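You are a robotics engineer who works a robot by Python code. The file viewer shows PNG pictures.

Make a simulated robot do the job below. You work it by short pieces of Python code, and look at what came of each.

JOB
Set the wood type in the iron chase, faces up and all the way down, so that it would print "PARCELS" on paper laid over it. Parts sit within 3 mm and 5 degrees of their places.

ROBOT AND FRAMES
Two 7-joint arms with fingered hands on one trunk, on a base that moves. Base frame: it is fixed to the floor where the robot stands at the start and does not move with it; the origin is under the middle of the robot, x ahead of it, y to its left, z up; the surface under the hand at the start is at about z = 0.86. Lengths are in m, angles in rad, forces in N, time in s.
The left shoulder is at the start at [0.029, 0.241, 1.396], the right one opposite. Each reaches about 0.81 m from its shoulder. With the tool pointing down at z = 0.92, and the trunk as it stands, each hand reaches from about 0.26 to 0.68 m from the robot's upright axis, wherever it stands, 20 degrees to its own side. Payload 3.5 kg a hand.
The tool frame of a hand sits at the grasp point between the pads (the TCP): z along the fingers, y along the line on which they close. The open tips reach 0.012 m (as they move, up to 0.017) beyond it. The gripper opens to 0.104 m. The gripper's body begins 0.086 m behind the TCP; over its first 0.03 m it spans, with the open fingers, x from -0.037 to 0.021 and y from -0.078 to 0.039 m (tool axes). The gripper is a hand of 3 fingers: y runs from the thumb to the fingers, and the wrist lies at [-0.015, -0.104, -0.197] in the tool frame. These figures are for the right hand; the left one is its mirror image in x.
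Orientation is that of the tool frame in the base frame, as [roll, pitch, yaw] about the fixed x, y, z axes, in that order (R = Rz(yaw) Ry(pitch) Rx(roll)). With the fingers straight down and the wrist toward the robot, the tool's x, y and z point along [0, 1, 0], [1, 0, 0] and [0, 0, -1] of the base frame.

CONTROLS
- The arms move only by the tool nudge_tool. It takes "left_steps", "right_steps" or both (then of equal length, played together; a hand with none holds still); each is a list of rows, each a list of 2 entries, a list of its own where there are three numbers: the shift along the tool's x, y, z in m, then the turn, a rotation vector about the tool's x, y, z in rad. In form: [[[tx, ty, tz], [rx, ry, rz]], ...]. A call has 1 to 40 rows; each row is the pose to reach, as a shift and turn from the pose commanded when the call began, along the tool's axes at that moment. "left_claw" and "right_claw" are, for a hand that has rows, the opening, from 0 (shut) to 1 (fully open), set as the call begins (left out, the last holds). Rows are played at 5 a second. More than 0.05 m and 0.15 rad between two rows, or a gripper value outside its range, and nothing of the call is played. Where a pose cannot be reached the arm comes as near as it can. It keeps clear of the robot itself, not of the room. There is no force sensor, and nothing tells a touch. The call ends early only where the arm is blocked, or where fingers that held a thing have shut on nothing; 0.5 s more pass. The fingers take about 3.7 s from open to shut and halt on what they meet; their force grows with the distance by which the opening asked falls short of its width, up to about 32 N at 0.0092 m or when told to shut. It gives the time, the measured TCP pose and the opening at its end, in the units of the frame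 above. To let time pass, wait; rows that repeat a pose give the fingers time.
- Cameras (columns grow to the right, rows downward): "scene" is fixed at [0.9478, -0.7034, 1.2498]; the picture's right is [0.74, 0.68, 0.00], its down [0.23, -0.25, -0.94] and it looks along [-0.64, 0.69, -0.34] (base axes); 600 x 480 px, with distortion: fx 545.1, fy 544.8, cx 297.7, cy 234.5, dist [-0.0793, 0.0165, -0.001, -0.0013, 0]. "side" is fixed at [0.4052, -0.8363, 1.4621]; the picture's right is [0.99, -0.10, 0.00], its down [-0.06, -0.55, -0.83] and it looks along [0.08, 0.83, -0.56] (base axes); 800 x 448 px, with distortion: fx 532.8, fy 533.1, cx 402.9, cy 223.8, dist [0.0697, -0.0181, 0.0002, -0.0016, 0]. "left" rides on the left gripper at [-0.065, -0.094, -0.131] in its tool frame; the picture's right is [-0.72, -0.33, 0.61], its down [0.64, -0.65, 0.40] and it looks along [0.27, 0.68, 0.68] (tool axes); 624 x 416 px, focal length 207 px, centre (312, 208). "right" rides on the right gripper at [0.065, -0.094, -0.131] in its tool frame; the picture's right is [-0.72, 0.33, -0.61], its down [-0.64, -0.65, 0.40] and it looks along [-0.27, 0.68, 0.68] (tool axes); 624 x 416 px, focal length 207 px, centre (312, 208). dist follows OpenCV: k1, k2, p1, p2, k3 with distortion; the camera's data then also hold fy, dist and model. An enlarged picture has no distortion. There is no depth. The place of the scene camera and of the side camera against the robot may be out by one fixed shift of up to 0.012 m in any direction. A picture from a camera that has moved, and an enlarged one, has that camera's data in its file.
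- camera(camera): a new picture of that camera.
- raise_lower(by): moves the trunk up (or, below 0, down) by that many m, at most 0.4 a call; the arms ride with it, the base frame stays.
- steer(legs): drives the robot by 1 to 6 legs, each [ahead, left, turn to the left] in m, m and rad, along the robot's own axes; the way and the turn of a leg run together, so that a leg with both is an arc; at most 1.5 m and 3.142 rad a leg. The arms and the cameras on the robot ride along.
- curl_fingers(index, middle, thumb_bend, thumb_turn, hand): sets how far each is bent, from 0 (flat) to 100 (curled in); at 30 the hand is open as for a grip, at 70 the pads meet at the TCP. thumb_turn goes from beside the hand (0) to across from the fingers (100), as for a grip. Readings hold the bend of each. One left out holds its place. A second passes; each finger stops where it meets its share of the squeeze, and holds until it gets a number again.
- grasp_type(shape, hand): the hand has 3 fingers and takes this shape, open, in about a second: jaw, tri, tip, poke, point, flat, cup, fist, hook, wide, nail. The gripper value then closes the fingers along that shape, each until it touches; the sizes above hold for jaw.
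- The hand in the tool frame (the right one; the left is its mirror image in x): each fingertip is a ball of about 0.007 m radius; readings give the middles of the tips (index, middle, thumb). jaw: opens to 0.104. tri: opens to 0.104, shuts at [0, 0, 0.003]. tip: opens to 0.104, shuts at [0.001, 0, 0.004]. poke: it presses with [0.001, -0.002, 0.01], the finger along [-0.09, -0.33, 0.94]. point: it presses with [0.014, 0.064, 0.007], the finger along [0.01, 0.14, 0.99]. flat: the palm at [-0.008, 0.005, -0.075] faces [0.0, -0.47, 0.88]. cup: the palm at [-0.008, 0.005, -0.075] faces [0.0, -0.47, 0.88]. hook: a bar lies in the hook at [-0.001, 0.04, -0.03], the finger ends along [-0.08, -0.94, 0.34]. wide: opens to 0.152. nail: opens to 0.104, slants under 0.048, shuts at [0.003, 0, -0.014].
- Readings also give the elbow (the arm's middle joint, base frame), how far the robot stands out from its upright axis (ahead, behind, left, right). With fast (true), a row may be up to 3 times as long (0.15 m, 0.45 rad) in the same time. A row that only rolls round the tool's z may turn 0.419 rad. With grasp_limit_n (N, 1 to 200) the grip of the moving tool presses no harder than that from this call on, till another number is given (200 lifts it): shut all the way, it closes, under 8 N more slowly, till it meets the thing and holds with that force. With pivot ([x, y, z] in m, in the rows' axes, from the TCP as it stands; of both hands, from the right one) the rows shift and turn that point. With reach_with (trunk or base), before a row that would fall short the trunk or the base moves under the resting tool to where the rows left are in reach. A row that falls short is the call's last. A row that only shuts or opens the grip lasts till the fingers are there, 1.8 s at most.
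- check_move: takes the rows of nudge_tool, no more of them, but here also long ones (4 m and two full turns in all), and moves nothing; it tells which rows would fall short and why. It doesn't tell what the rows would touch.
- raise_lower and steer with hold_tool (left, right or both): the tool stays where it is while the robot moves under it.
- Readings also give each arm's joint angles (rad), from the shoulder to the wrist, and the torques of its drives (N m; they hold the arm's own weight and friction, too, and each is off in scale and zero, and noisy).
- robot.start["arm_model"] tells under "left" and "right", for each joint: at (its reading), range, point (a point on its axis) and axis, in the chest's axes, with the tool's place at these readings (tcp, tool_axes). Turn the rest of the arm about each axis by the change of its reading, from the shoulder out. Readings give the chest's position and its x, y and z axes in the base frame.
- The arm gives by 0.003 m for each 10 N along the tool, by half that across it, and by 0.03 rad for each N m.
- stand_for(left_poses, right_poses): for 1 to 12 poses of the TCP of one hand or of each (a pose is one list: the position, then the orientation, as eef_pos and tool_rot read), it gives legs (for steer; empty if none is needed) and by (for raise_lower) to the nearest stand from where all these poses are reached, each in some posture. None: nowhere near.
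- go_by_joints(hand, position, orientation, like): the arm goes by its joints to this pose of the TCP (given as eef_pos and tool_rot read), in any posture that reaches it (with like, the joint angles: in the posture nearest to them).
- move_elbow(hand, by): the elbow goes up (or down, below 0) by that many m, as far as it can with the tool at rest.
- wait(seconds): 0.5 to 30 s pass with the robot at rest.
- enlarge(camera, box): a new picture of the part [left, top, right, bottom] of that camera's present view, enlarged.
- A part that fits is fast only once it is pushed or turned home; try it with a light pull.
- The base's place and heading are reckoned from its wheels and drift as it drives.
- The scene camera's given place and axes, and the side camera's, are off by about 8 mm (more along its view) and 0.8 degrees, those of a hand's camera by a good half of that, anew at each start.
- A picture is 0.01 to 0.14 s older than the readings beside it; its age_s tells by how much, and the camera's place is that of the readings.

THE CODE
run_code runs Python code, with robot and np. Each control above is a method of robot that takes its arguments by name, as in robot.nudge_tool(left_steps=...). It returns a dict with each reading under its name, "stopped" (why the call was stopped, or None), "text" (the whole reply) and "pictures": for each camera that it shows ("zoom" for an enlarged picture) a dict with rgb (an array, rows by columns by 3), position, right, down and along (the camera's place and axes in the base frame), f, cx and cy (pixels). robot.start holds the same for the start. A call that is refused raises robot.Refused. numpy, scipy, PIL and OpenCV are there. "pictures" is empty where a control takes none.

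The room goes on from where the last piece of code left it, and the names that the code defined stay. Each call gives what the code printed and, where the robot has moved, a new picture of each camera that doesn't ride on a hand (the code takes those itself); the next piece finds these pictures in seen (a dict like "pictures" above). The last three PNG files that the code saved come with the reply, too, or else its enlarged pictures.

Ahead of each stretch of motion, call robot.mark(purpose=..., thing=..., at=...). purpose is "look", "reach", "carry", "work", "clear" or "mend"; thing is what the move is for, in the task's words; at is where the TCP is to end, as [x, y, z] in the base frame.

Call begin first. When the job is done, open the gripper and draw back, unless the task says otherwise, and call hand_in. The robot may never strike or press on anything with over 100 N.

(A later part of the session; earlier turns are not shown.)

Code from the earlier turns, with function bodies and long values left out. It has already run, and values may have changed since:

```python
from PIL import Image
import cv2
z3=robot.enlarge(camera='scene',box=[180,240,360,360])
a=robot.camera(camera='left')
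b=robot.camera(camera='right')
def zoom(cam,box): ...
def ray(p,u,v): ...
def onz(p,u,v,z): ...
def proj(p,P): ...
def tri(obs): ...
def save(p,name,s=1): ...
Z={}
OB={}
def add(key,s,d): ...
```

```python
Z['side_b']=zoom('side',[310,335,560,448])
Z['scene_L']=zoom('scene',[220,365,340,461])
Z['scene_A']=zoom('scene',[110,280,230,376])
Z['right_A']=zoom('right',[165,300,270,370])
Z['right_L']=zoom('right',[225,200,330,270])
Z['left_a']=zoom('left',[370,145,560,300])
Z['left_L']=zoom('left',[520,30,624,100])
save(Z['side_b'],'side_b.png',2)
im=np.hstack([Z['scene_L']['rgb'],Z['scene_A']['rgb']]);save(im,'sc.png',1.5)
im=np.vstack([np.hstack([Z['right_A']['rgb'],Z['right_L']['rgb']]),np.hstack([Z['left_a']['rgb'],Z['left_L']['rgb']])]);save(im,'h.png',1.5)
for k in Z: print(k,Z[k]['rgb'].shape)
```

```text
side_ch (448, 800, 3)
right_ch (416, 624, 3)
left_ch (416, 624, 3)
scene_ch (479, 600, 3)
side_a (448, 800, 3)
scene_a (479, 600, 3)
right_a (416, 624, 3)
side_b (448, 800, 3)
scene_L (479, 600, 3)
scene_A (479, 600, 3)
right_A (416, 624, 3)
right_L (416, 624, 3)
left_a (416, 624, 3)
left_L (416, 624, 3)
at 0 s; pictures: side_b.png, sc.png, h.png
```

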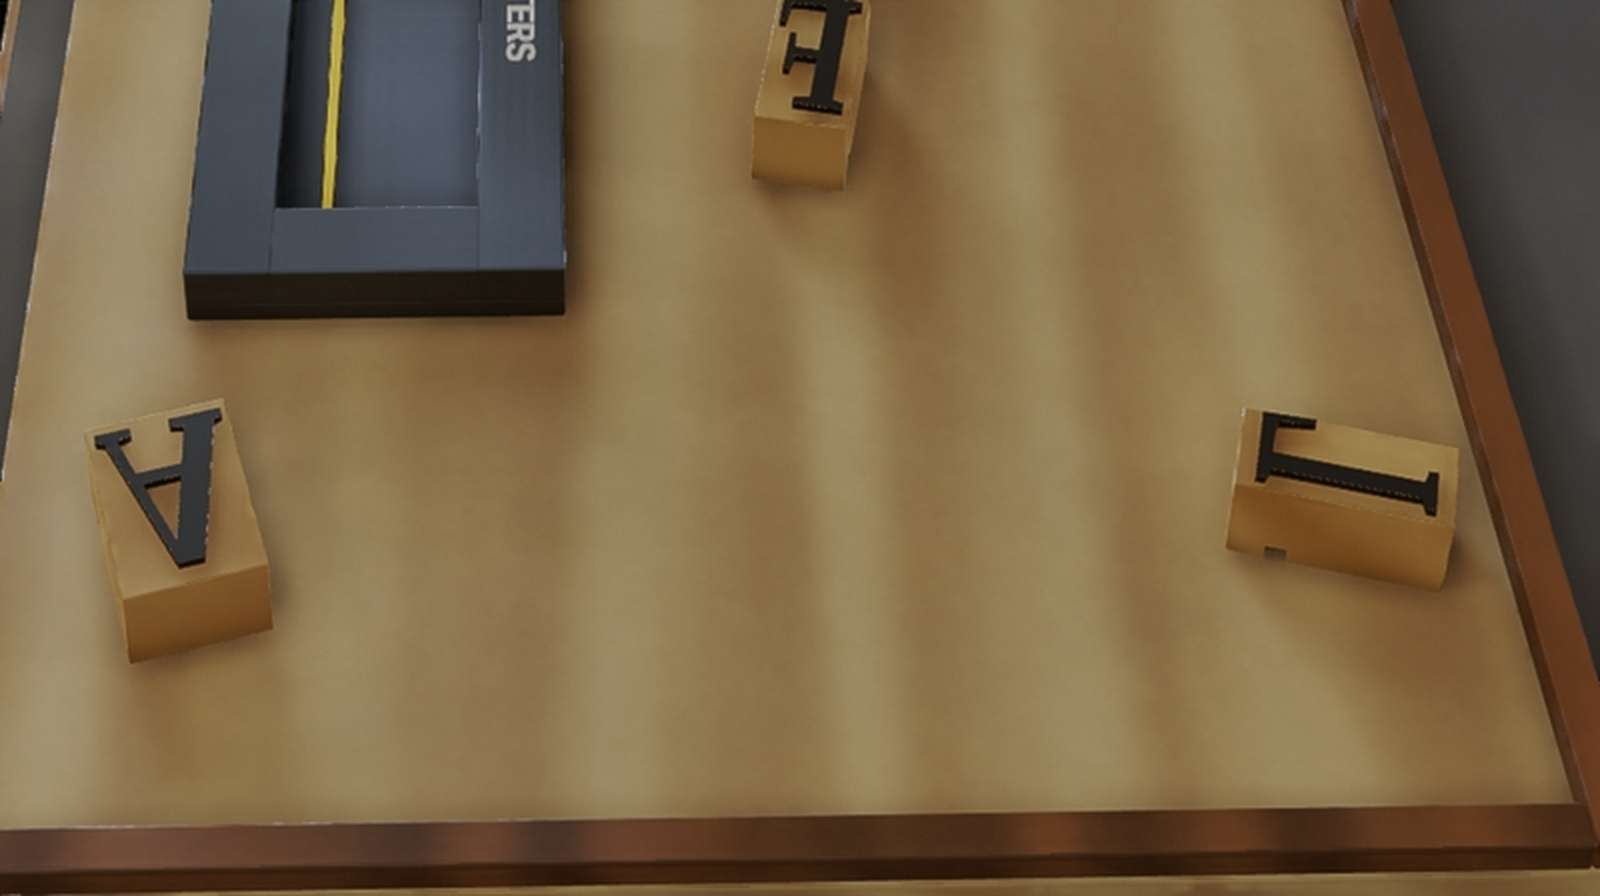

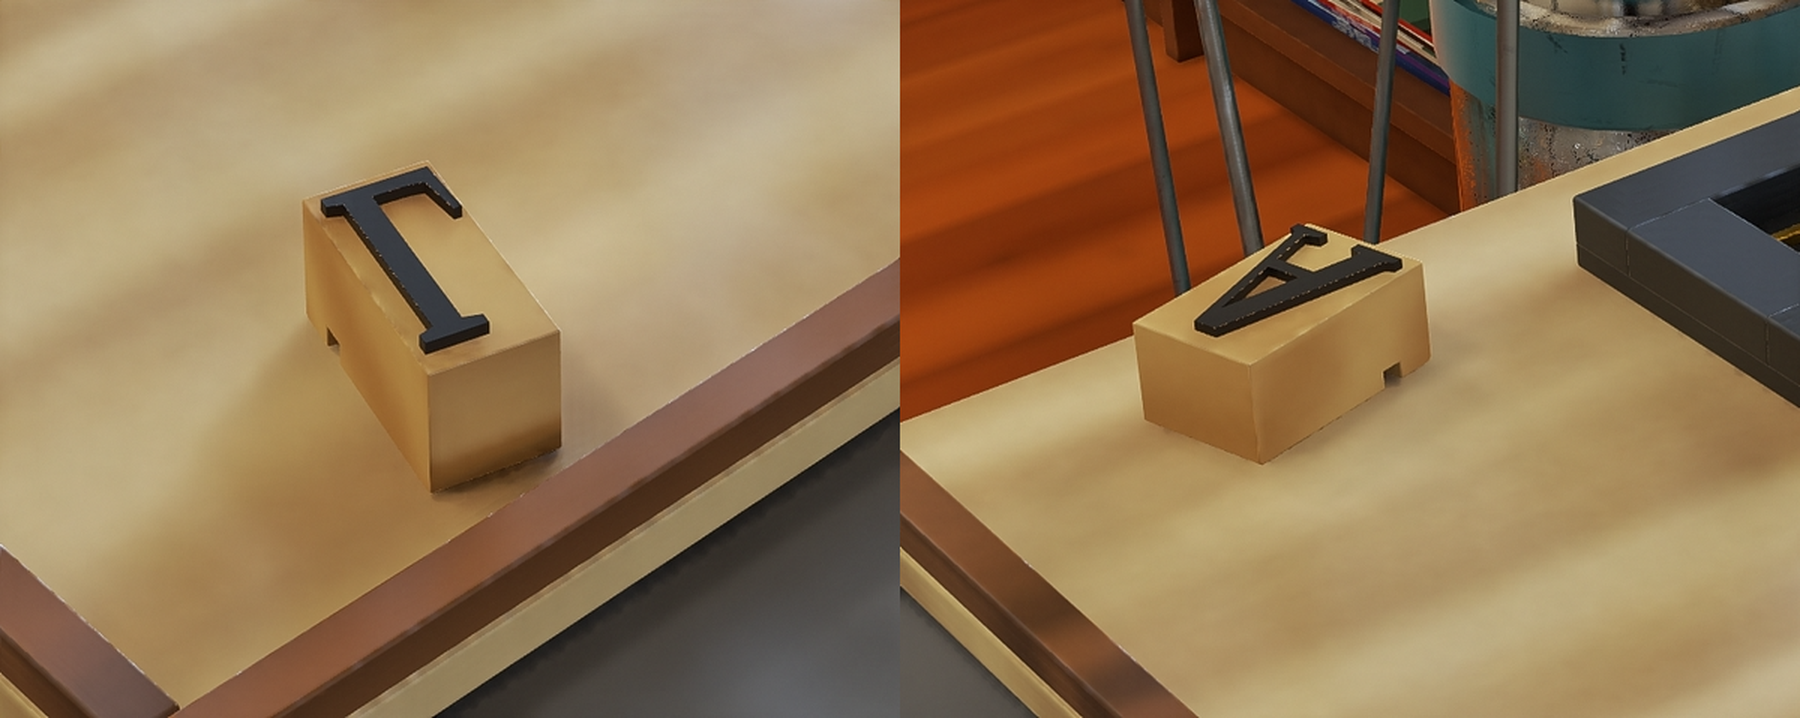

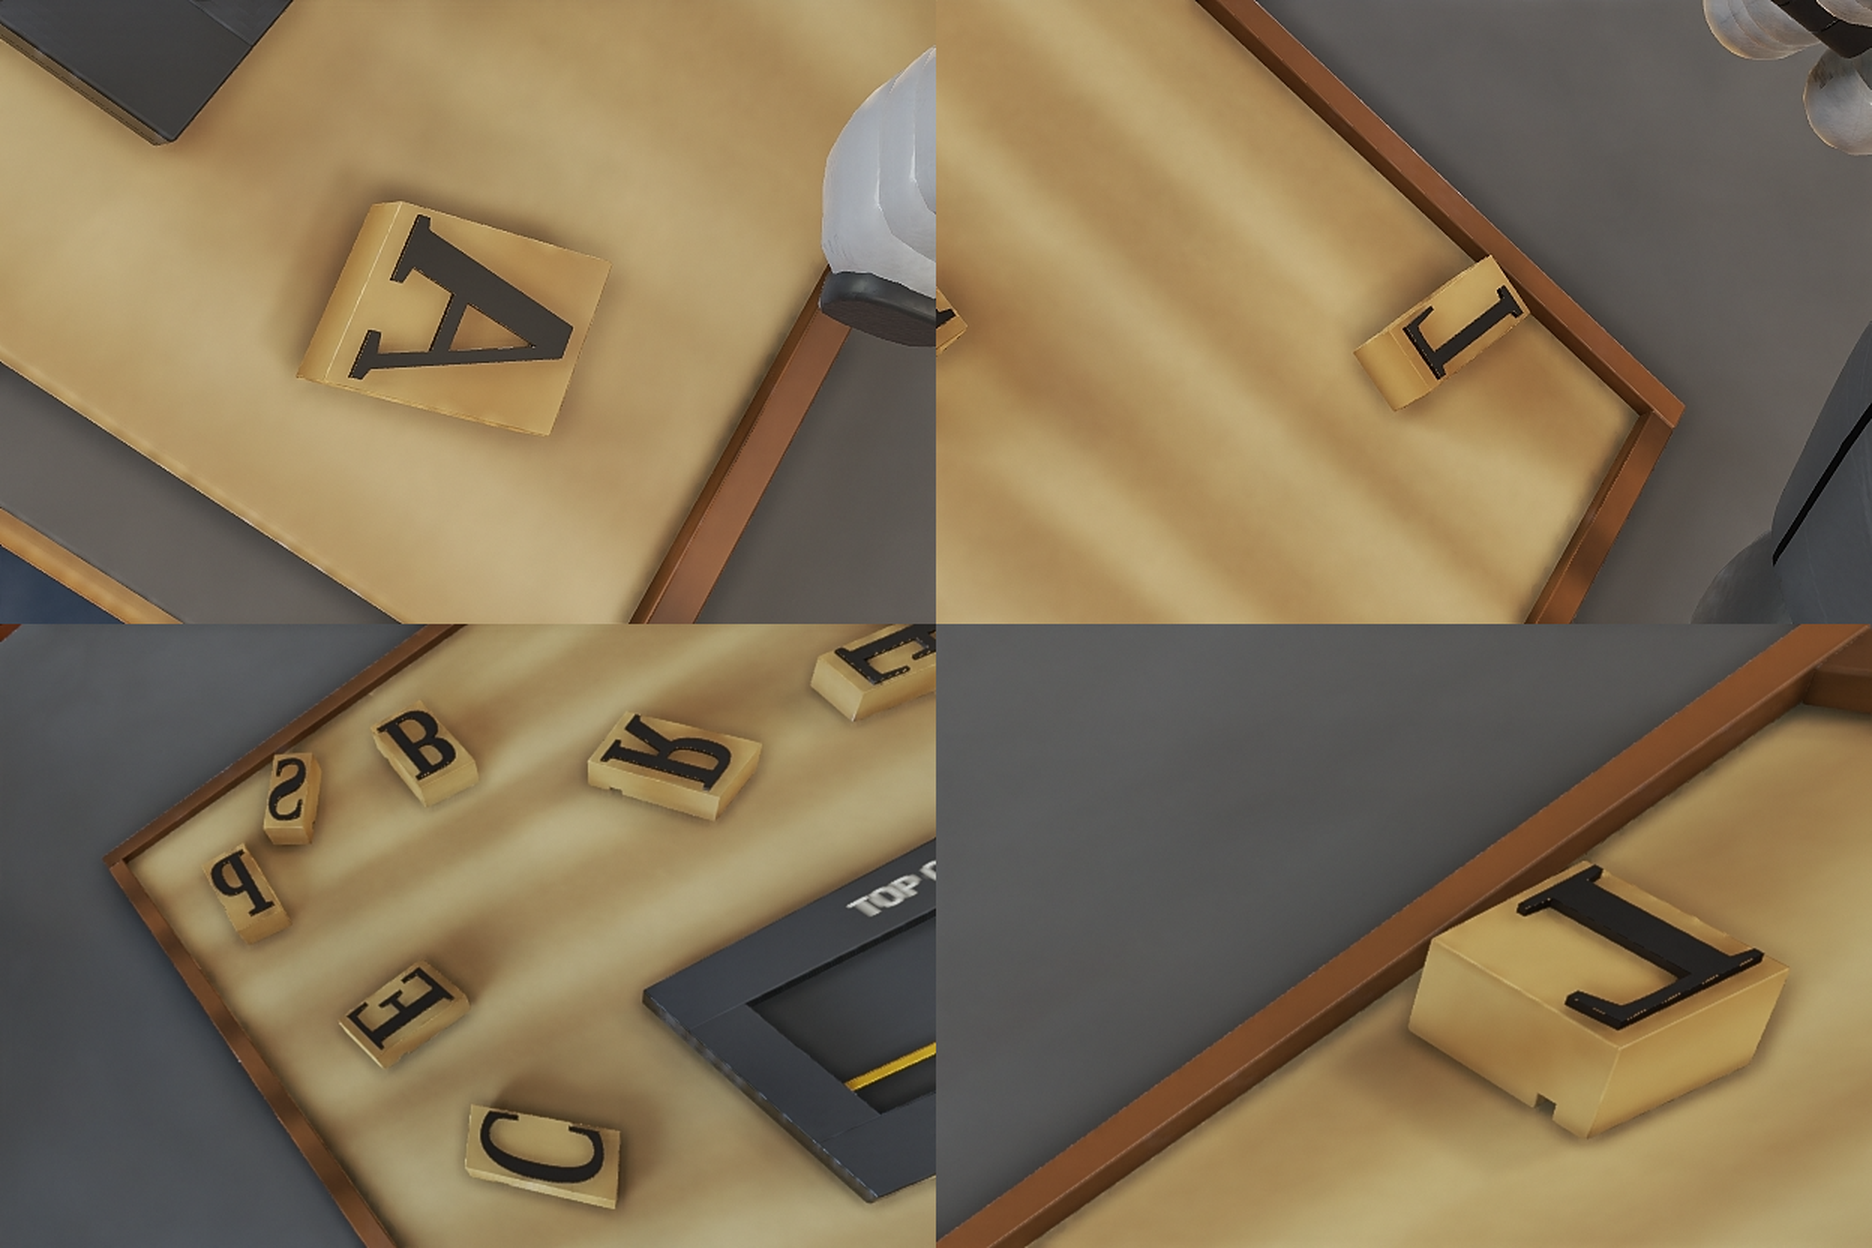

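```python
from scipy.optimize import least_squares
from scipy.spatial.transform import Rotation as Rot
OBS=[] # (key, obj, corner, u, v)
def ob(key,s,obj,d,off=(0,0)):
    for c,(u,v) in d.items(): OBS.append((key,obj,c,(u-off[0])/s,(v-off[1])/s))
for n,o in OB.items():
    for k,u,v in o: OBS.append((k,'ch',n,u,v))
ob('side_ch',2,'ch',dict(bNR=(555,858),bFR=(1024,851)))
ob('scene_ch',1,'ch',dict(bFR=(183,365),bFL=(539,208),bNR=(69,291)))
ob('side_a',2,'ch',dict(oFL=(444,499),iFL=(326,571),iNL=(42,574)))
ob('side_a',2,'C',dict(hr=(106,265),hl=(213,322),fl=(387,211),fr=(279,158),hrb=(109,360),hlb=(216,418),flb=(387,308)))
ob('side_a',2,'E',dict(hr=(607,293),hl=(737,290),fl=(697,146),fr=(570,151),hrb=(606,394),hlb=(734,387)))
ob('side_a',2,'P',dict(fl=(1044,108),hl=(1294,125),hr=(1292,199),fr=(1039,181),frb=(1034,276)))
ob('side_a',2,'S',dict(fl=(1304,241),hl=(1526,339),hr=(1467,389),fr=(1245,290),frb=(1239,385),hrb=(1458,486),hlb=(1514,433)))
ob('side_a',2,'B',dict(hr=(1177,467),fr=(1449,486),fl=(1451,580),hl=(1172,560),hlb=(1165,658),flb=(1441,678)))
ob('side_a',2,'R',dict(hr=(752,740),hl=(827,845),fl=(1086,770),fr=(1008,670)))
ob('side_ch',2,'R',dict(hr=(1243,254),hl=(1299,333),fl=(1495,277),fr=(1436,200),hrb=(1241,328),hlb=(1298,408),flb=(1488,352)))
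ob('side_ch',2,'F',dict(hl=(1294,443),hr=(1405,455),fr=(1378,617),fl=(1260,603),flb=(1257,682),frb=(1372,696)))
ob('scene_a',2,'C',dict(hr=(169,187),hl=(175,232),fl=(386,232),fr=(373,184),hlb=(176,320),flb=(383,319)))
ob('scene_a',2,'E',dict(hr=(442,322),hl=(537,351),fl=(655,281),hrb=(440,413),hlb=(534,444),flb=(649,372)))
ob('scene_a',2,'P',dict(fr=(863,391),fl=(948,362),hl=(1127,444),hr=(1043,477),frb=(858,486),hlb=(1117,540)))
ob('scene_a',2,'S',dict(fr=(907,502),fl=(1008,498),hl=(1079,614),hr=(973,615),hrb=(965,718),hlb=(1069,717),frb=(900,600)))
ob('scene_a',2,'B',dict(hl=(565,592),fl=(747,695),fr=(848,653),hlb=(559,696),flb=(740,799),frb=(839,757)))
ob('scene_a',2,'R',dict(hl=(49,599),fl=(287,651),fr=(337,585),hr=(106,537),hlb=(49,704),flb=(283,755),frb=(333,686)))
ob('right_a',2,'C',dict(fr=(103,416),fl=(271,433),hl=(249,597),hr=(72,587),hrb=(96,628),hlb=(263,634)))
ob('right_a',2,'E',dict(fr=(360,326),fl=(442,286),hl=(607,398),hr=(529,443),hrb=(532,481),hlb=(607,438)))
ob('right_a',2,'P',dict(fl=(641,177),hl=(793,148),hr=(845,207),fr=(697,238),frb=(696,281),hrb=(840,246)))
ob('right_a',2,'S',dict(fl=(880,236),hl=(1034,264),hr=(1038,310),fr=(883,282),frb=(875,319),hrb=(1028,343)))
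ob('right_a',2,'R',dict(fr=(1016,591),fl=(1103,627),hl=(1044,741),hr=(953,706),hrb=(941,733),hlb=(1032,766)))
ob('side_b',2,'A',dict(fr=(84,431),fl=(222,399),hl=(268,565),hr=(123,599),hrb=(130,662),hlb=(273,628)))
ob('side_b',2,'L',dict(fl=(1243,407),hl=(1459,447),hr=(1455,525),fr=(1235,484),frb=(1227,547),hrb=(1441,590)))
ob('scene_L',1.5,'L',dict(fr=(304,200),fl=(428,161),hl=(560,331),hr=(428,375),hrb=(431,492),hlb=(561,447),frb=(307,314)))
ob('scene_A',1.5,'A',dict(hr=(1133,323),hl=(1251,364),fl=(1422,263),fr=(1306,224),hrb=(1144,420),hlb=(1260,464),flb=(1431,359)),(900,0))
ob('right_A',1.5,'A',dict(fl=(400,202),hl=(611,263),hr=(549,435),fr=(324,379)))
ob('right_L',1.5,'L',dict(fl=(1387,329),hl=(1492,255),hr=(1530,314),fr=(1428,389),flb=(1354,352),frb=(1395,411)),(936,0))
ob('left_L',1.5,'L',dict(hl=(1432,939),hr=(1587,860),fr=(1789,966),fl=(1619,1047),hlb=(1408,1028),flb=(1587,1138),frb=(1751,1061)),(936,624))
ob('left_ch',2,'C',dict(fl=(175,576),hl=(426,619),hr=(421,735),fr=(165,679)))
ob('left_a',1.5,'R',dict(fr=(588,760),fl=(628,712),hl=(762,742),hr=(720,796),hrb=(716,820),frb=(588,785)),(0,624))
ob('left_a',1.5,'S',dict(hl=(273,754),hr=(312,753),fr=(303,825),fl=(264,826)),(0,624))
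ob('left_a',1.5,'P',dict(hl=(201,862),hr=(245,843)),(0,624))

M={'g':np.array([0.868,0.044,0.02]), # tray z, block length, block height
   'ch':np.array([0.417,-0.187,-0.08,0.046,0.169,0.02,0.014])} # x,y,th,inner x, inner y, wall, height
for n,th in dict(C=-135,E=-85,P=-10,S=-45,B=170,R=-150,F=80,A=-75,L=-20).items():
    pts=[onz(Z[k],u,v,0.888) for k,o,c,u,v in OBS if o==n and len(c)==2]
    m=np.mean(pts,0); M[n]=np.array([m[0],m[1],np.radians(th),0.024])
for c in ['side','scene','left','right']: M['cam_'+c]=np.zeros(6)
def corr(p,d):
    R=np.stack([p['right'],p['down'],p['along']],1)
    U,_,Vt=np.linalg.svd(R);R=U@Vt
    q=dict(p); q['position']=np.array(p['position'])+R@d[:3]
    R2=R@Rot.from_rotvec(d[3:6]).as_matrix()
    q['right'],q['down'],q['along']=R2.T
    return q
def cpt(M,o,c):
    z0,Lb,Hb=M['g']
    if o=='ch':
        x,y,th,ix,iy,w,h=M['ch']
        a=(ix/2+(w if c[0] in 'ob' else 0))*(1 if c[1]=='F' else -1)
        b=(iy/2+(w if c[0] in 'ob' else 0))*(1 if c[2]=='L' else -1)
        z=z0+(0 if c[0]=='b' else h)
    else:
        x,y,th,w=M[o]; a=Lb/2*(1 if c[0]=='h' else -1); b=w/2*(1 if c[1]=='l' else -1); z=z0+(Hb if len(c)==2 else 0)
    return np.array([x+a*np.cos(th)-b*np.sin(th),y+a*np.sin(th)+b*np.cos(th),z])
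def pack(M): return np.concatenate(list(M.values()))
def unpack(x,M):
    o={};i=0
    for k,v in M.items(): o[k]=x[i:i+len(v)];i+=len(v)
    return o
def res(x):
    m=unpack(x,M);C={k:corr(Z[k],m['cam_'+k.split('_')[0]]) for k in set(o[0] for o in OBS)}
    r=[(proj(C[k],cpt(m,o,c))[0]-[u,v])/0.8 for k,o,c,u,v in OBS]
    for c in ['side','scene']: r.append(m['cam_'+c]/np.array([.008,.008,.01,.009,.009,.009]))
    for c in ['left','right']: r.append(m['cam_'+c]/np.array([.0025,.0025,.004,.005,.005,.005]))
    return np.concatenate(r)
s=least_squares(res,pack(M),loss='soft_l1',x_scale=0.001);M=unpack(s.x,M)
np.set_printoptions(suppress=True,precision=4,linewidth=160)
for k,v in M.items(): print(k,v, np.degrees(v[2]).round(1) if len(k)<=2 else '')
r=res(s.x)[:2*len(OBS)].reshape(-1,2)*.8
print(np.sqrt((r**2).mean()));print([(OBS[i][:3],r[i].round(1)) for i in np.where(np.abs(r).max(1)>1.8)[0]])
print(sum(M[n][3] for n in 'PARCELS'))
cov=np.linalg.inv(s.jac.T@s.jac);print(unpack(np.sqrt(np.diag(cov)),M))
```

```text
g [0.8713 0.0445 0.0205] 1.2
ch [ 0.4135 -0.1915 -0.0773  0.0461  0.1726  0.0194  0.015 ] -4.4
C [ 0.4356 -0.0195 -2.39    0.0256] -136.9
E [ 0.5069 -0.0207 -1.5384  0.0226] -88.1
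P [ 0.6011 -0.0084 -0.2219  0.0237] -12.7
S [ 0.629  -0.0602 -0.7895  0.0187] -45.2
B [ 0.6041 -0.1163  2.9283  0.0247] 167.8
R [ 0.531  -0.1681 -2.8326  0.0265] -162.3
F [ 0.5124 -0.244   1.2913  0.0219] 74.0
A [ 0.3614 -0.3598 -1.3709  0.0296] -78.5
L [ 0.6051 -0.3752 -0.3457  0.0207] -19.8
cam_side [-0.0047 -0.003  -0.0005 -0.0024 -0.0018 -0.0047] 
cam_scene [-0.0006 -0.0057 -0.0075 -0.0029 -0.0126  0.0037] 
cam_left [ 0.0013  0.0018  0.0009  0.0016 -0.0035  0.0025] 
cam_right [ 0.0011 -0.0012  0.0013 -0.0043  0.0049 -0.0031] 
0.5729526735618067
[(('scene_ch', 'ch', 'iFL'), array([2.7, 0.2])), (('side_a', 'E', 'hr'), array([-0. ,  2.8])), (('right_L', 'L', 'fr'), array([2. , 1.4])), (('left_a', 'P', 'hl'), array([0.1, 1.8]))]
0.16750503406491646
{'g': array([0.0048, 0.0004, 0.0002]), 'ch': array([0.0026, 0.0022, 0.0036, 0.0004, 0.0016, 0.0002, 0.0002]), 'C': array([0.0027, 0.0026, 0.0051, 0.0003]), 'E': array([0.003 , 0.0026, 0.0058, 0.0003]), 'P': array([0.0034, 0.0027, 0.0061, 0.0003]), 'S': array([0.0036, 0.0025, 0.0055, 0.0003]), 'B': array([0.0034, 0.0024, 0.0062, 0.0003]), 'R': array([0.003 , 0.0022, 0.0049, 0.0003]), 'F': array([0.0029, 0.0023, 0.0072, 0.0003]), 'A': array([0.0026, 0.0028, 0.0047, 0.0003]), 'L': array([0.0034, 0.003 , 0.0043, 0.0002]), 'cam_side': array([0.0035, 0.0034, 0.0061, 0.001 , 0.003 , 0.0021]), 'cam_scene': array([0.0036, 0.004 , 0.0069, 0.0007, 0.0034, 0.0013]), 'cam_left': array([0.0024, 0.0026, 0.0028, 0.0031, 0.003 , 0.0027]), 'cam_right': array([0.0022, 0.0022, 0.0027, 0.0026, 0.0024, 0.0026])}
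at 0 s; pictures: none, as the robot has not moved
```

```python
Z['side_h0']=zoom('side',[280,100,440,190])
Z['scene_h0']=zoom('scene',[150,30,260,118])
Z['right_h0']=zoom('right',[200,170,455,340])
def Rm(rpy): return Rot.from_euler('xyz',rpy).as_matrix()
def cam(k): return corr(Z[k],M['cam_'+k.split('_')[0]])
def drawtips(k,st,h,s=2):
    c=cam(k);im=cv2.resize(Z[k]['rgb'],None,fx=s,fy=s,interpolation=cv2.INTER_CUBIC)
    for t in st[h+'_fingertips']:
        P=np.array(st[h+'_eef_pos'])+Rm(st[h+'_tool_rot'])@t
        uv=proj(c,P)[0]*s; r=0.007*c['f']/((P-c['position'])@c['along'])*s
        cv2.circle(im,tuple(uv.round().astype(int)),int(r),(255,0,0),1)
    return im
for k in ['side_h0','scene_h0','right_h0']: save(drawtips(k,robot.start,'right'),k+'.png')
```

```text
at 0 s; pictures: side_h0.png, scene_h0.png, right_h0.png
```

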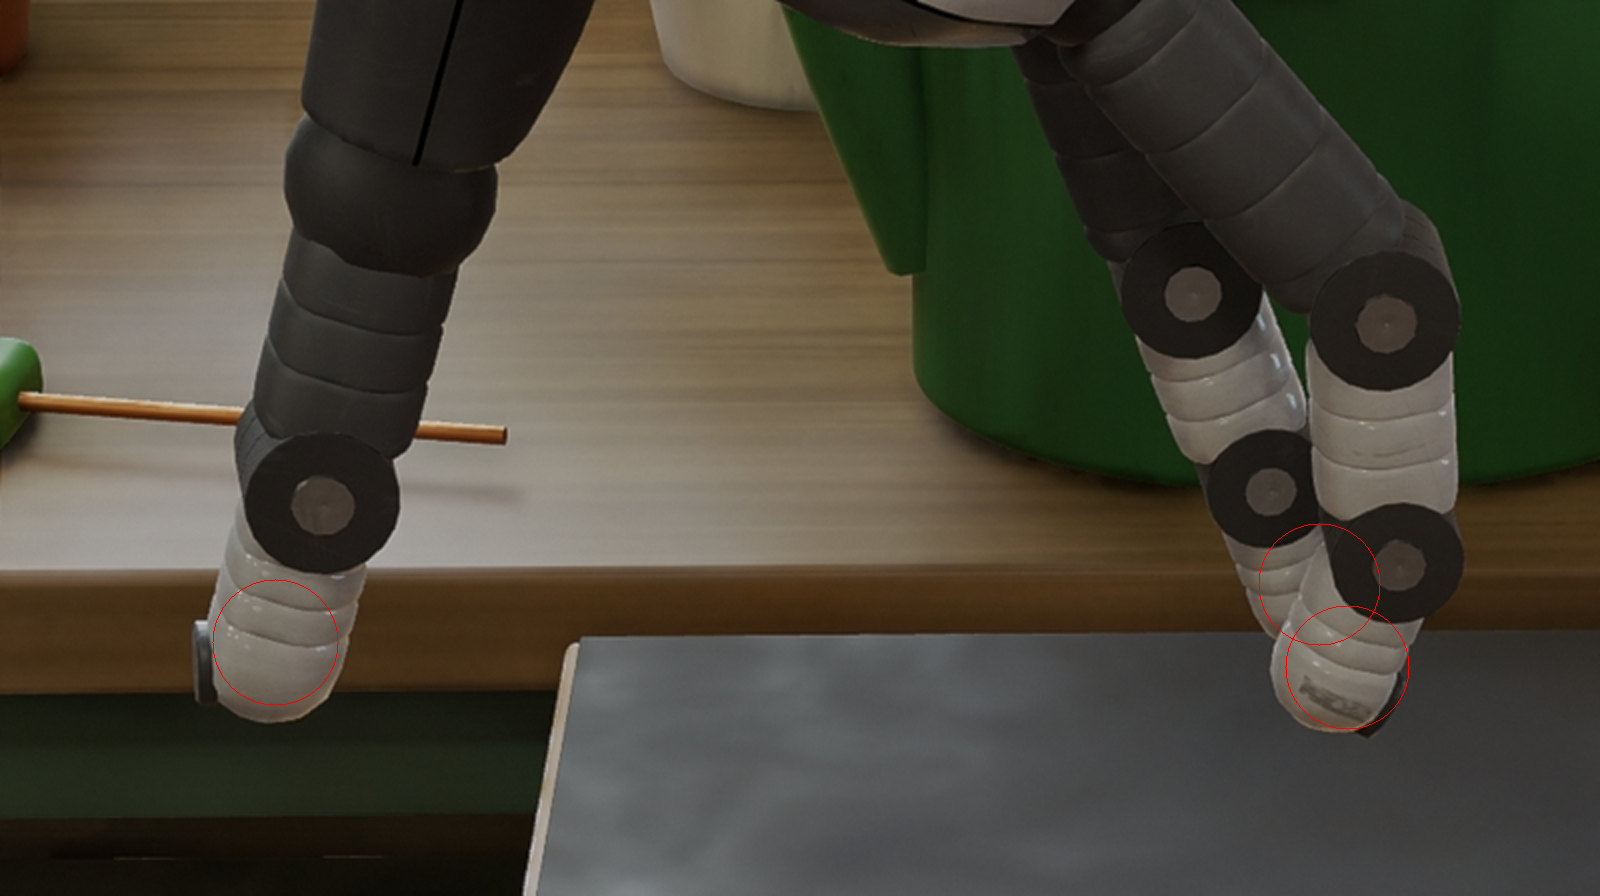

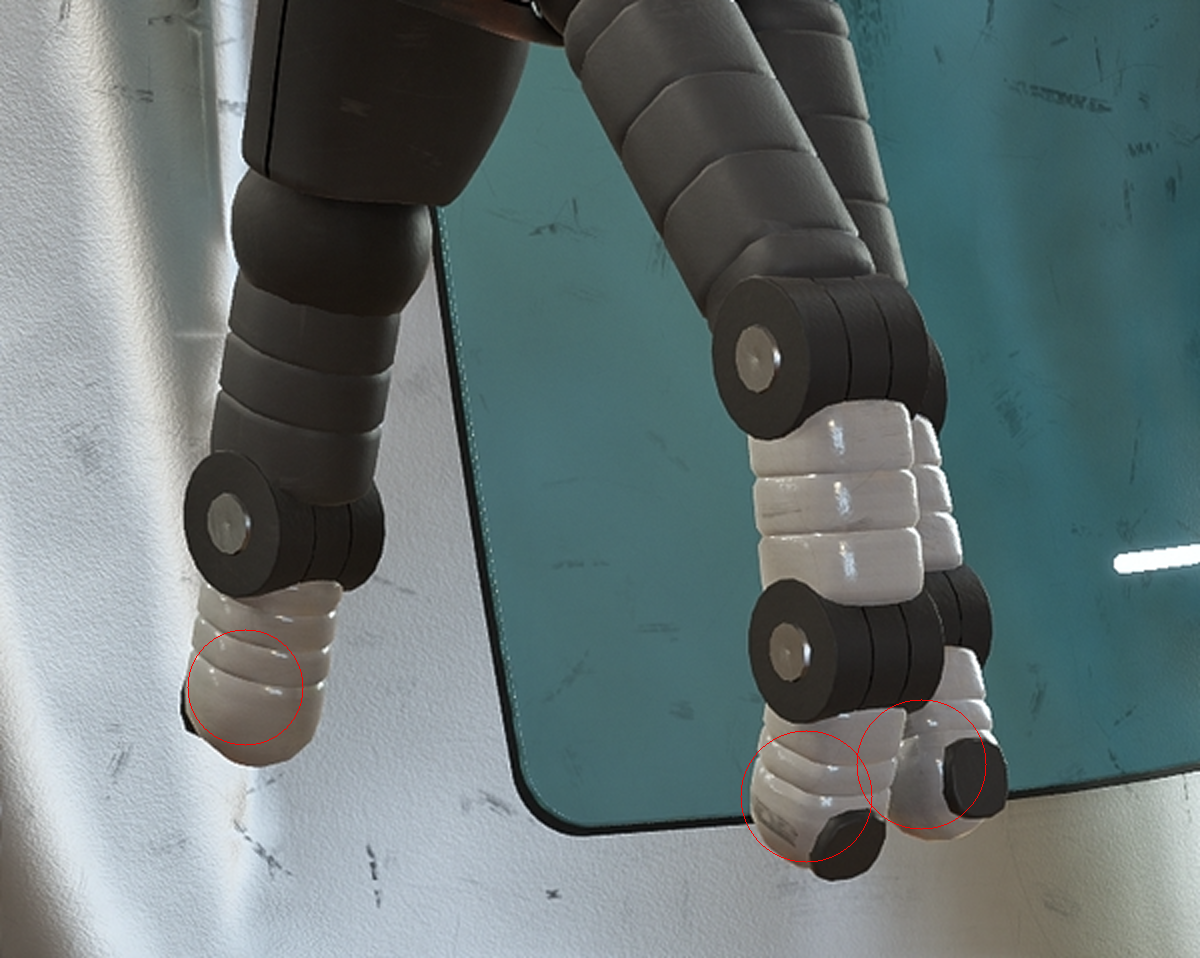

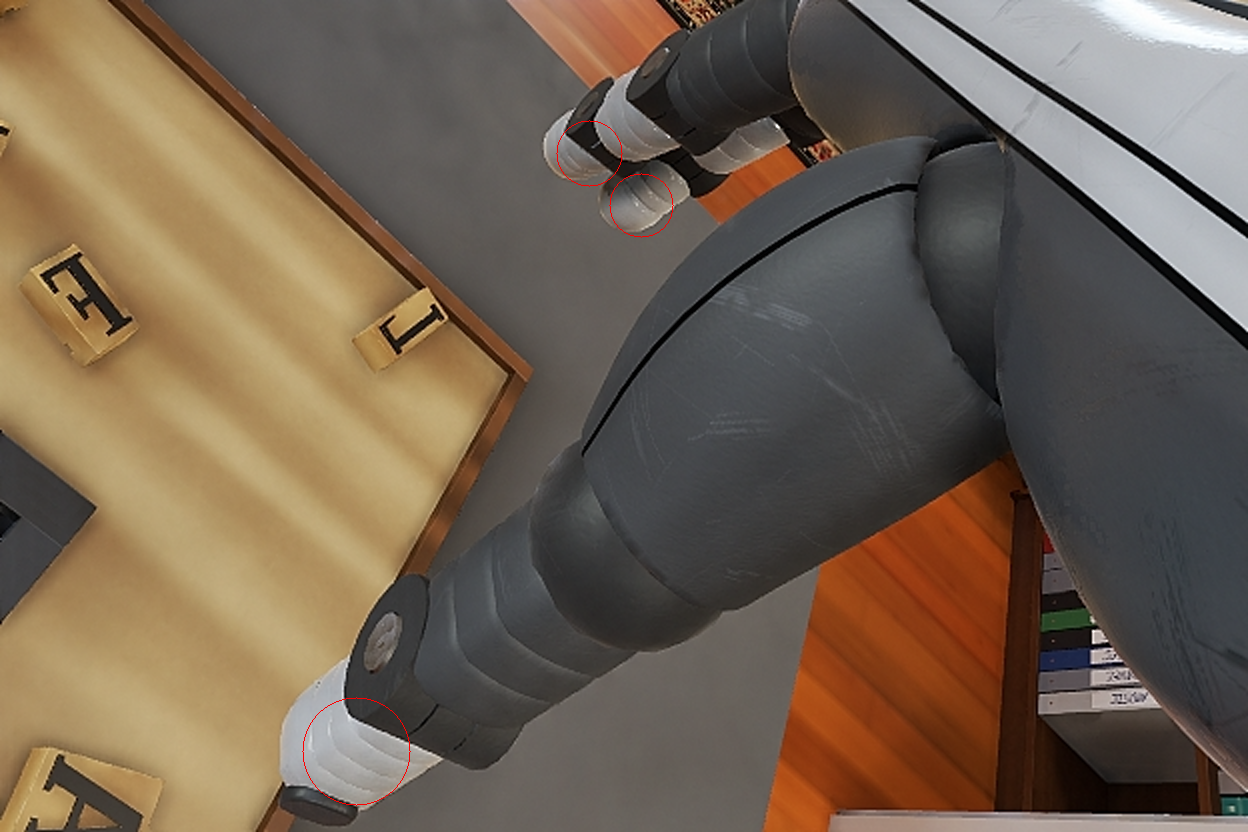

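```python
AM=robot.start['arm_model']
def Rphi(phi): # tool down, tool y along heading phi
    y=np.array([np.cos(phi),np.sin(phi),0]);z=np.array([0,0,-1.]);return np.stack([np.cross(y,z),y,z],1)
def rpy(R): return list(map(float,Rot.from_matrix(R).as_euler('xyz')))
def fk(h,q,ch=None):
    a=AM[h];R=np.eye(3);t=np.zeros(3);pts=[]
    for i in range(7):
        p=np.array(a['point'][i]);pts.append(R@p+t)
        ax=np.array(a['axis'][i]);ax/=np.linalg.norm(ax)
        Ri=cv2.Rodrigues(ax*(q[i]-a['at'][i]))[0]
        t=R@(p-Ri@p)+t;R=R@Ri
    P=R@np.array(a['tcp'])+t;Rt=R@np.array(a['tool_axes']).T
    cp,cR=ch if ch is not None else (np.array(robot.start['chest position']),np.array(robot.start['chest axes']).T)
    return cp+cR@P,cR@Rt,[cp+cR@p for p in pts]
print(fk('left',robot.start['left_joint angles'])[:2])
def ik(h,P,R,q0,ch=None):
    lo,hi=np.array(AM[h]['range']).T
    def f(q):
        p,r,_=fk(h,q,ch);return np.concatenate([(p-P)*10,cv2.Rodrigues(r@R.T)[0].ravel(),0.003*(q-q0)])
    s=least_squares(f,np.clip(q0,lo+1e-4,hi-1e-4),bounds=(lo,hi),max_nfev=60)
    return s.x,np.linalg.norm(s.fun[:6])
st=robot.start
def rel(P0,R0,P,R): return [list(map(float,R0.T@(np.array(P)-P0))),list(map(float,Rot.from_matrix(R0.T@R).as_rotvec()))]
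def slots(M):
    x,y,th,ix,iy,w,h=M['ch'];W=[M[n][3] for n in 'PARCELS'];g=(iy-sum(W))/8;b=-iy/2;o={}
    for n,wi in zip('PARCELS',W):
        b+=g;c=b+wi/2;b+=wi;o[n]=np.array([x-c*np.sin(th),y+c*np.cos(th)])
    return o
SL=slots(M);print(SL)
def chk(h,poses):
    P0=np.array(st[h+'_eef_pos']);R0=Rm(st[h+'_tool_rot'])
    return robot.check_move(**{h+'_steps':[rel(P0,R0,P,Rphi(f)) for P,f in poses]})
for h in ['left','right']:
  for n in 'PARCELS':
    th=M[n][2]
    r=chk(h,[([*M[n][:2],0.95],th),([*M[n][:2],0.889],th),([*M[n][:2],0.94],th),([*SL[n],0.94],M['ch'][2]),([*SL[n],0.895],M['ch'][2])])
    print(h,n,r['text'])
```

```text
(array([0.4672, 0.0807, 1.185 ]), array([[-0.0026,  1.    , -0.0017],
       [ 1.    ,  0.0026,  0.0003],
       [ 0.0003, -0.0017, -1.    ]]))
{'P': array([ 0.4078, -0.2651]), 'A': array([ 0.4099, -0.2379]), 'R': array([ 0.4121, -0.2093]), 'C': array([ 0.4142, -0.1827]), 'E': array([ 0.4161, -0.158 ]), 'L': array([ 0.4178, -0.1357]), 'S': array([ 0.4194, -0.1154])}
left P left hand would fall short: row 2, 3, 4, 5 (row 2: the arm is stretched; short by 0.041 m and 0.0 rad; no clear posture reaches the last pose from here; it does with the base 0.0 m ahead and -0.1 to the left and the trunk moved by -0.15; with reach_with the robot looks for a place from which the rows are in reach)
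left fingertips at the last pose, as now bent (base frame): [[0.465, -0.276, 0.893], [0.468, -0.259, 0.892], [0.349, -0.261, 0.894]]
left A left hand would fall short: row 1, 2, 3, 4, 5 (row 1: joint 2 at its end (1 is at the shoulder); short by 0.115 m and 0.297 rad; no clear posture reaches the last pose from here; it does with the base -0.071 m ahead and -0.071 to the left and the trunk moved by -0.15; with reach_with the robot looks for a place from which the rows are in reach)
left fingertips at the last pose, as now bent (base frame): [[0.467, -0.249, 0.893], [0.47, -0.232, 0.892], [0.351, -0.234, 0.894]]
left R left hand would fall short: row 1, 2, 3, 4, 5 (row 1: the arm is stretched; short by 0.127 m and 1.03 rad; the last pose is in reach with the trunk moved by -0.2 m; with reach_with the robot looks for a place from which the rows are in reach)
left fingertips at the last pose, as now bent (base frame): [[0.47, -0.22, 0.893], [0.472, -0.203, 0.892], [0.354, -0.205, 0.894]]
left C left hand would fall short: row 1, 2, 3, 4, 5 (row 1: the arm is stretched; short by 0.003 m and 0.017 rad; the last pose is in reach with the trunk moved by -0.1 m; with reach_with the robot looks for a place from which the rows are in reach)
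left fingertips at the last pose, as now bent (base frame): [[0.472, -0.194, 0.893], [0.474, -0.177, 0.892], [0.356, -0.179, 0.894]]
left E left hand would fall short: row 2, 3, 5 (row 2: the arm is stretched; short by 0.031 m and 0.0 rad; the last pose is in reach with the trunk moved by -0.05 m; with reach_with the robot looks for a place from which the rows are in reach)
left fingertips at the last pose, as now bent (base frame): [[0.474, -0.169, 0.893], [0.476, -0.152, 0.892], [0.357, -0.154, 0.894]]
left L left hand would fall short: row 1, 2, 3, 4 (row 1: joint 2 at its end (1 is at the shoulder); short by 0.245 m and 0.157 rad; another posture of the arm reaches the last pose; with reach_with the robot looks for a place from which the rows are in reach)
left fingertips at the last pose, as now bent (base frame): [[0.475, -0.147, 0.893], [0.478, -0.13, 0.892], [0.359, -0.132, 0.894]]
left S left hand would fall short: row 1, 2, 3, 4 (row 1: the arm is stretched; short by 0.048 m and 0.105 rad; another posture of the arm reaches the last pose; with reach_with the robot looks for a place from which the rows are in reach)
left fingertips at the last pose, as now bent (base frame): [[0.477, -0.126, 0.893], [0.479, -0.11, 0.892], [0.361, -0.111, 0.894]]
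right P right hand would fall short: row 2, 3 (row 2: the arm is stretched; short by 0.051 m and 0.0 rad; another posture of the arm reaches the last pose; with reach_with the robot looks for a place from which the rows are in reach)
right fingertips at the last pose, as now bent (base frame): [[0.466, -0.265, 0.893], [0.466, -0.282, 0.892], [0.349, -0.262, 0.894]]
right A every row is in reach
right fingertips at the last pose, as now bent (base frame): [[0.468, -0.238, 0.893], [0.468, -0.255, 0.892], [0.351, -0.235, 0.894]]
right R right hand would fall short: row 1, 2, 3, 4 (row 1: the arm is stretched; short by 0.06 m and 0.559 rad; another posture of the arm reaches the last pose; with reach_with the robot looks for a place from which the rows are in reach)
right fingertips at the last pose, as now bent (base frame): [[0.47, -0.209, 0.893], [0.47, -0.226, 0.892], [0.353, -0.206, 0.894]]
right C right hand would fall short: row 1, 2, 3, 4 (row 1: joint 2 at its end (1 is at the shoulder); short by 0.029 m and 0.192 rad; another posture of the arm reaches the last pose; with reach_with the robot looks for a place from which the rows are in reach)
right fingertips at the last pose, as now bent (base frame): [[0.473, -0.183, 0.893], [0.472, -0.2, 0.892], [0.355, -0.18, 0.894]]
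right E right hand would fall short: row 1, 2, 3, 4 (row 1: joint 2 at its end (1 is at the shoulder); short by 0.028 m and 0.105 rad; another posture of the arm reaches the last pose; with reach_with the robot looks for a place from which the rows are in reach)
right fingertips at the last pose, as now bent (base frame): [[0.474, -0.158, 0.893], [0.474, -0.175, 0.892], [0.357, -0.155, 0.894]]
right L every row is in reach
right fingertips at the last pose, as now bent (base frame): [[0.476, -0.136, 0.893], [0.476, -0.153, 0.892], [0.359, -0.133, 0.894]]
right S right hand would fall short: row 1, 2, 3 (row 1: the arm is stretched; short by 0.035 m and 0.07 rad; another posture of the arm reaches the last pose; with reach_with the robot looks for a place from which the rows are in reach)
right fingertips at the last pose, as now bent (base frame): [[0.478, -0.115, 0.893], [0.477, -0.132, 0.892], [0.361, -0.112, 0.893]]
at 0 s; pictures: scene, side
```

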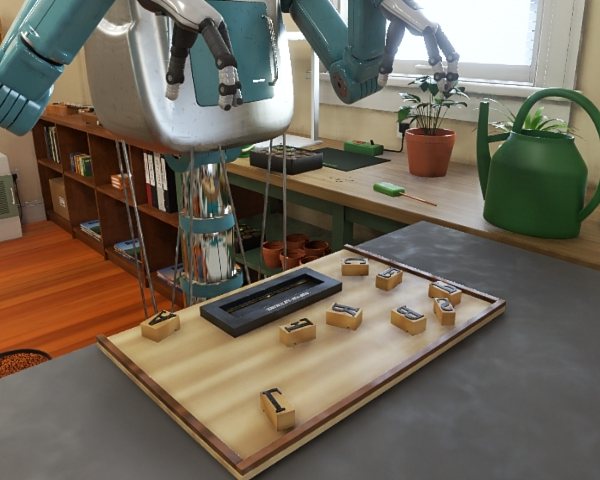

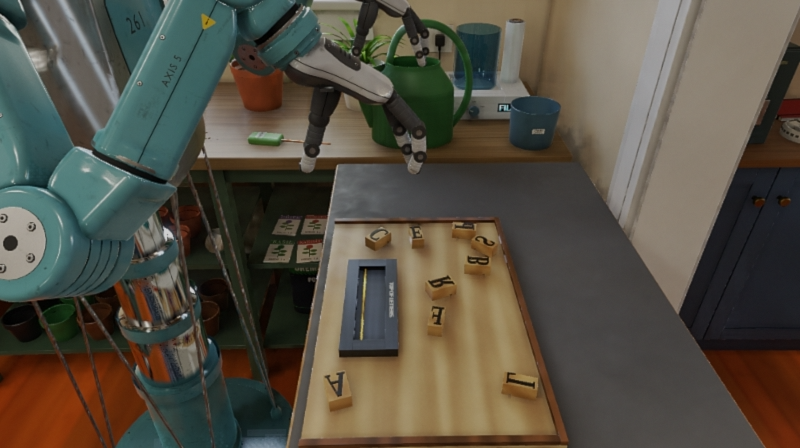

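```python
import time
cp0=np.array(robot.start['chest position']);cR0=np.array(robot.start['chest axes']).T
def sweep(h,xy,z,ch):
    q0=np.array([0.5,0.4,-0.5,1.3,0,-0.8,0.5])
    f0=np.radians(-40 if h=='left' else 20)
    q0,e=ik(h,np.array([*xy,z]),Rphi(f0),q0,ch)
    if e>0.01: return None
    out=[]
    for sg in (-1,1):
        q=q0;f=f0
        for i in range(20):
            q2,e=ik(h,np.array([*xy,z]),Rphi(f+sg*np.radians(10)),q,ch)
            if e>0.01: break
            q=q2;f+=sg*np.radians(10)
        out.append(round(np.degrees(f)))
    return out
t=time.time()
for dz in (-0.12,-0.2):
    ch=(cp0+[0,0,dz],cR0)
    for h in ['left','right']:
        for n in 'PARCELS':
            print(dz,h,n,round(np.degrees(M[n][2])),'pick',sweep(h,M[n][:2],0.89,ch),'place',sweep(h,SL[n],0.895,ch))
print(time.time()-t)
```

```text
-0.12 left P -13 pick [-60, 20] place None
-0.12 left A -79 pick None place [-80, -30]
-0.12 left R -162 pick [-50, -30] place [-100, -10]
-0.12 left C -137 pick [-150, 60] place [-110, 0]
-0.12 left E -88 pick [-110, 60] place [-120, 10]
-0.12 left L -20 pick None place [-120, 30]
-0.12 left S -45 pick None place [-130, 40]
-0.12 right P -13 pick [-30, 60] place [-120, 220]
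-0.12 right A -79 pick [-180, 220] place [-110, 220]
-0.12 right R -162 pick [-110, 110] place [-100, 220]
-0.12 right C -137 pick [-70, 160] place [-90, 220]
-0.12 right E -88 pick [-80, 110] place [-90, 220]
-0.12 right L -20 pick [-80, 40] place [-90, 220]
-0.12 right S -45 pick [-30, 50] place [-80, 220]
-0.2 left P -13 pick [-70, 40] place None
-0.2 left A -79 pick None place [-90, -30]
-0.2 left R -162 pick [-70, -10] place [-110, -10]
-0.2 left C -137 pick [-170, 40] place [-120, 0]
-0.2 left E -88 pick [-120, 70] place [-130, 20]
-0.2 left L -20 pick None place [-130, 30]
-0.2 left S -45 pick [-40, 0] place [-140, 40]
-0.2 right P -13 pick [-40, 70] place [-100, 220]
-0.2 right A -79 pick [-120, 220] place [-90, 220]
-0.2 right R -162 pick [-100, 120] place [-80, 220]
-0.2 right C -137 pick [-50, 220] place [-70, 220]
-0.2 right E -88 pick [-60, 130] place [-70, 220]
-0.2 right L -20 pick [-90, 50] place [-60, 220]
-0.2 right S -45 pick [-40, 60] place [-60, 220]
21.391664028167725
at 0 s; pictures: none, as the robot has not moved
```

```python
def pose(xy,z,f): return [float(xy[0]),float(xy[1]),z]+rpy(Rphi(f))
tc=M['ch'][2]
Rp=[pose(M[n][:2],0.89,M[n][2]) for n in 'PAL']+[pose(SL[n],0.895,tc) for n in 'PAL']+[pose(M['R'][:2],0.89,M['R'][2]+np.pi),pose(SL['R'],0.895,tc+np.pi)]
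Lp=[pose(M[n][:2],0.89,M[n][2]) for n in 'CES']+[pose(SL[n],0.895,tc) for n in 'CES']
print(robot.stand_for(left_poses=Lp,right_poses=Rp)['text'])
print(robot.stand_for(right_poses=Rp+[pose(M['S'][:2],0.89,M['S'][2]),pose(M['E'][:2],0.89,M['E'][2]),pose(M['C'][:2],0.89,M['C'][2]+np.pi),pose(SL['C'],0.895,tc+np.pi)])['text'])
print(robot.stand_for(left_poses=[pose(M['S'][:2],0.89,M['S'][2])])['text'])
print(robot.stand_for(right_poses=[pose(M['S'][:2],0.89,M['S'][2])])['text'])
for d in ([0.04,-0.04,-0.15],[0.03,-0.06,-0.15],[0.0,-0.06,-0.17]):
    ch=(cp0+d,cR0)
    for h,ns in [('left','CES'),('right','PARL')]:
        for n in ns:
            print(d,h,n,round(np.degrees(M[n][2])),'pick',sweep(h,M[n][:2],0.89,ch),'place',sweep(h,SL[n],0.895,ch))
```

```text
legs: [[0.0, 0.075, 0.0], [0.0, 0.0, -0.262]]
by: -0.4
legs: [[0.075, 0.0, 0.0], [0.0, 0.0, 0.262]]
by: -0.1
legs: [[0.075, -0.075, 0.0]]
by: -0.2
legs: [[0.075, 0.075, 0.0]]
by: -0.2
[0.04, -0.04, -0.15] left C -137 pick [-240, 60] place [-140, 30]
[0.04, -0.04, -0.15] left E -88 pick [-140, 70] place [-150, 30]
[0.04, -0.04, -0.15] left S -45 pick [-70, 30] place [-170, 40]
[0.04, -0.04, -0.15] right P -13 pick [-40, 80] place [-90, 220]
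[0.04, -0.04, -0.15] right A -79 pick [-120, 220] place [-90, 220]
[0.04, -0.04, -0.15] right R -162 pick [-90, 150] place [-80, 220]
[0.04, -0.04, -0.15] right L -20 pick [-110, 70] place [-70, 220]
[0.03, -0.06, -0.15] left C -137 pick [-240, 60] place [-150, 40]
[0.03, -0.06, -0.15] left E -88 pick [-140, 70] place [-160, 30]
[0.03, -0.06, -0.15] left S -45 pick [-60, 30] place [-180, 40]
[0.03, -0.06, -0.15] right P -13 pick [-30, 70] place [-90, 220]
[0.03, -0.06, -0.15] right A -79 pick [-110, 220] place [-80, 220]
[0.03, -0.06, -0.15] right R -162 pick [-90, 130] place [-80, 220]
[0.03, -0.06, -0.15] right L -20 pick [-100, 70] place [-60, 220]
[0.0, -0.06, -0.17] left C -137 pick [-220, 60] place [-140, 40]
[0.0, -0.06, -0.17] left E -88 pick [-120, 90] place [-150, 50]
[0.0, -0.06, -0.17] left S -45 pick [-50, 20] place [-160, 40]
[0.0, -0.06, -0.17] right P -13 pick [-20, 60] place [-90, 220]
[0.0, -0.06, -0.17] right A -79 pick [-100, 220] place [-80, 220]
[0.0, -0.06, -0.17] right R -162 pick [-100, 120] place [-70, 220]
[0.0, -0.06, -0.17] right L -20 pick [-90, 60] place [-60, 220]
at 0 s; pictures: scene, side
```

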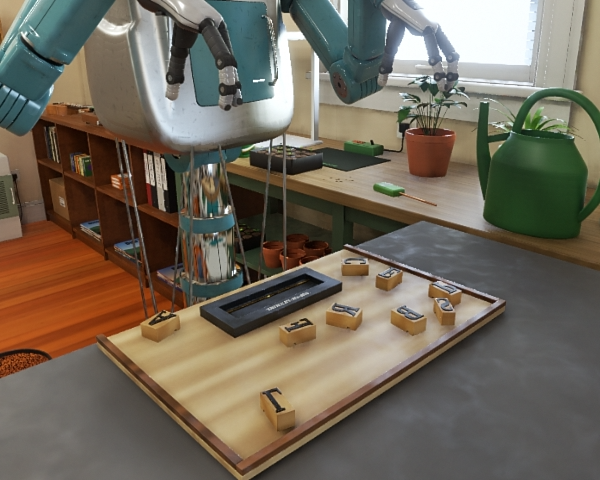

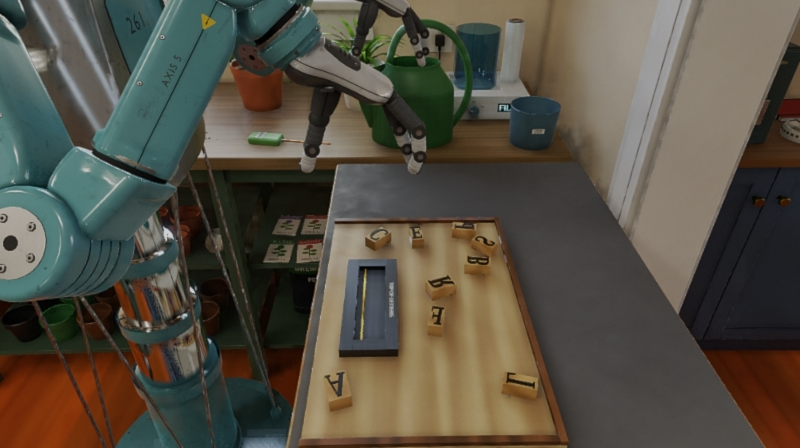

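```python
for n in 'CES':
    print(n,'L pick',robot.stand_for(left_poses=[pose(M[n][:2],0.89,M[n][2])])['text'].replace('\n',' '),'| place',robot.stand_for(left_poses=[pose(SL[n],0.895,tc)])['text'].replace('\n',' '))
print('Lall',robot.stand_for(left_poses=Lp)['text'])
print('Rall',robot.stand_for(right_poses=Rp)['text'])
for n in 'RCE':
    print(n,'R pick',robot.stand_for(right_poses=[pose(M[n][:2],0.89,M[n][2]+np.pi)])['text'].replace('\n',' '),'| place',robot.stand_for(right_poses=[pose(SL[n],0.895,tc+np.pi)])['text'].replace('\n',' '))
zz=zoom('side',[0,230,390,448]);save(zz,'base.png',1.5)
```

```text
C L pick legs: [] by: -0.3 | place legs: [[0.0, -0.075, 0.0]] by: -0.1
E L pick legs: [] by: -0.3 | place legs: [] by: -0.2
S L pick legs: [[0.075, -0.075, 0.0]] by: -0.2 | place legs: [] by: -0.2
Lall legs: [[0.075, -0.075, 0.0]]
by: -0.2
Rall legs: [[0.075, 0.075, 0.0]]
by: -0.1
R R pick legs: [] by: -0.1 | place legs: [] by: -0.2
C R pick legs: [] by: -0.1 | place legs: [] by: -0.2
E R pick legs: [] by: -0.3 | place legs: [[0.075, 0.0, 0.0]] by: -0.1
at 0 s; pictures: scene, side, base.png
```

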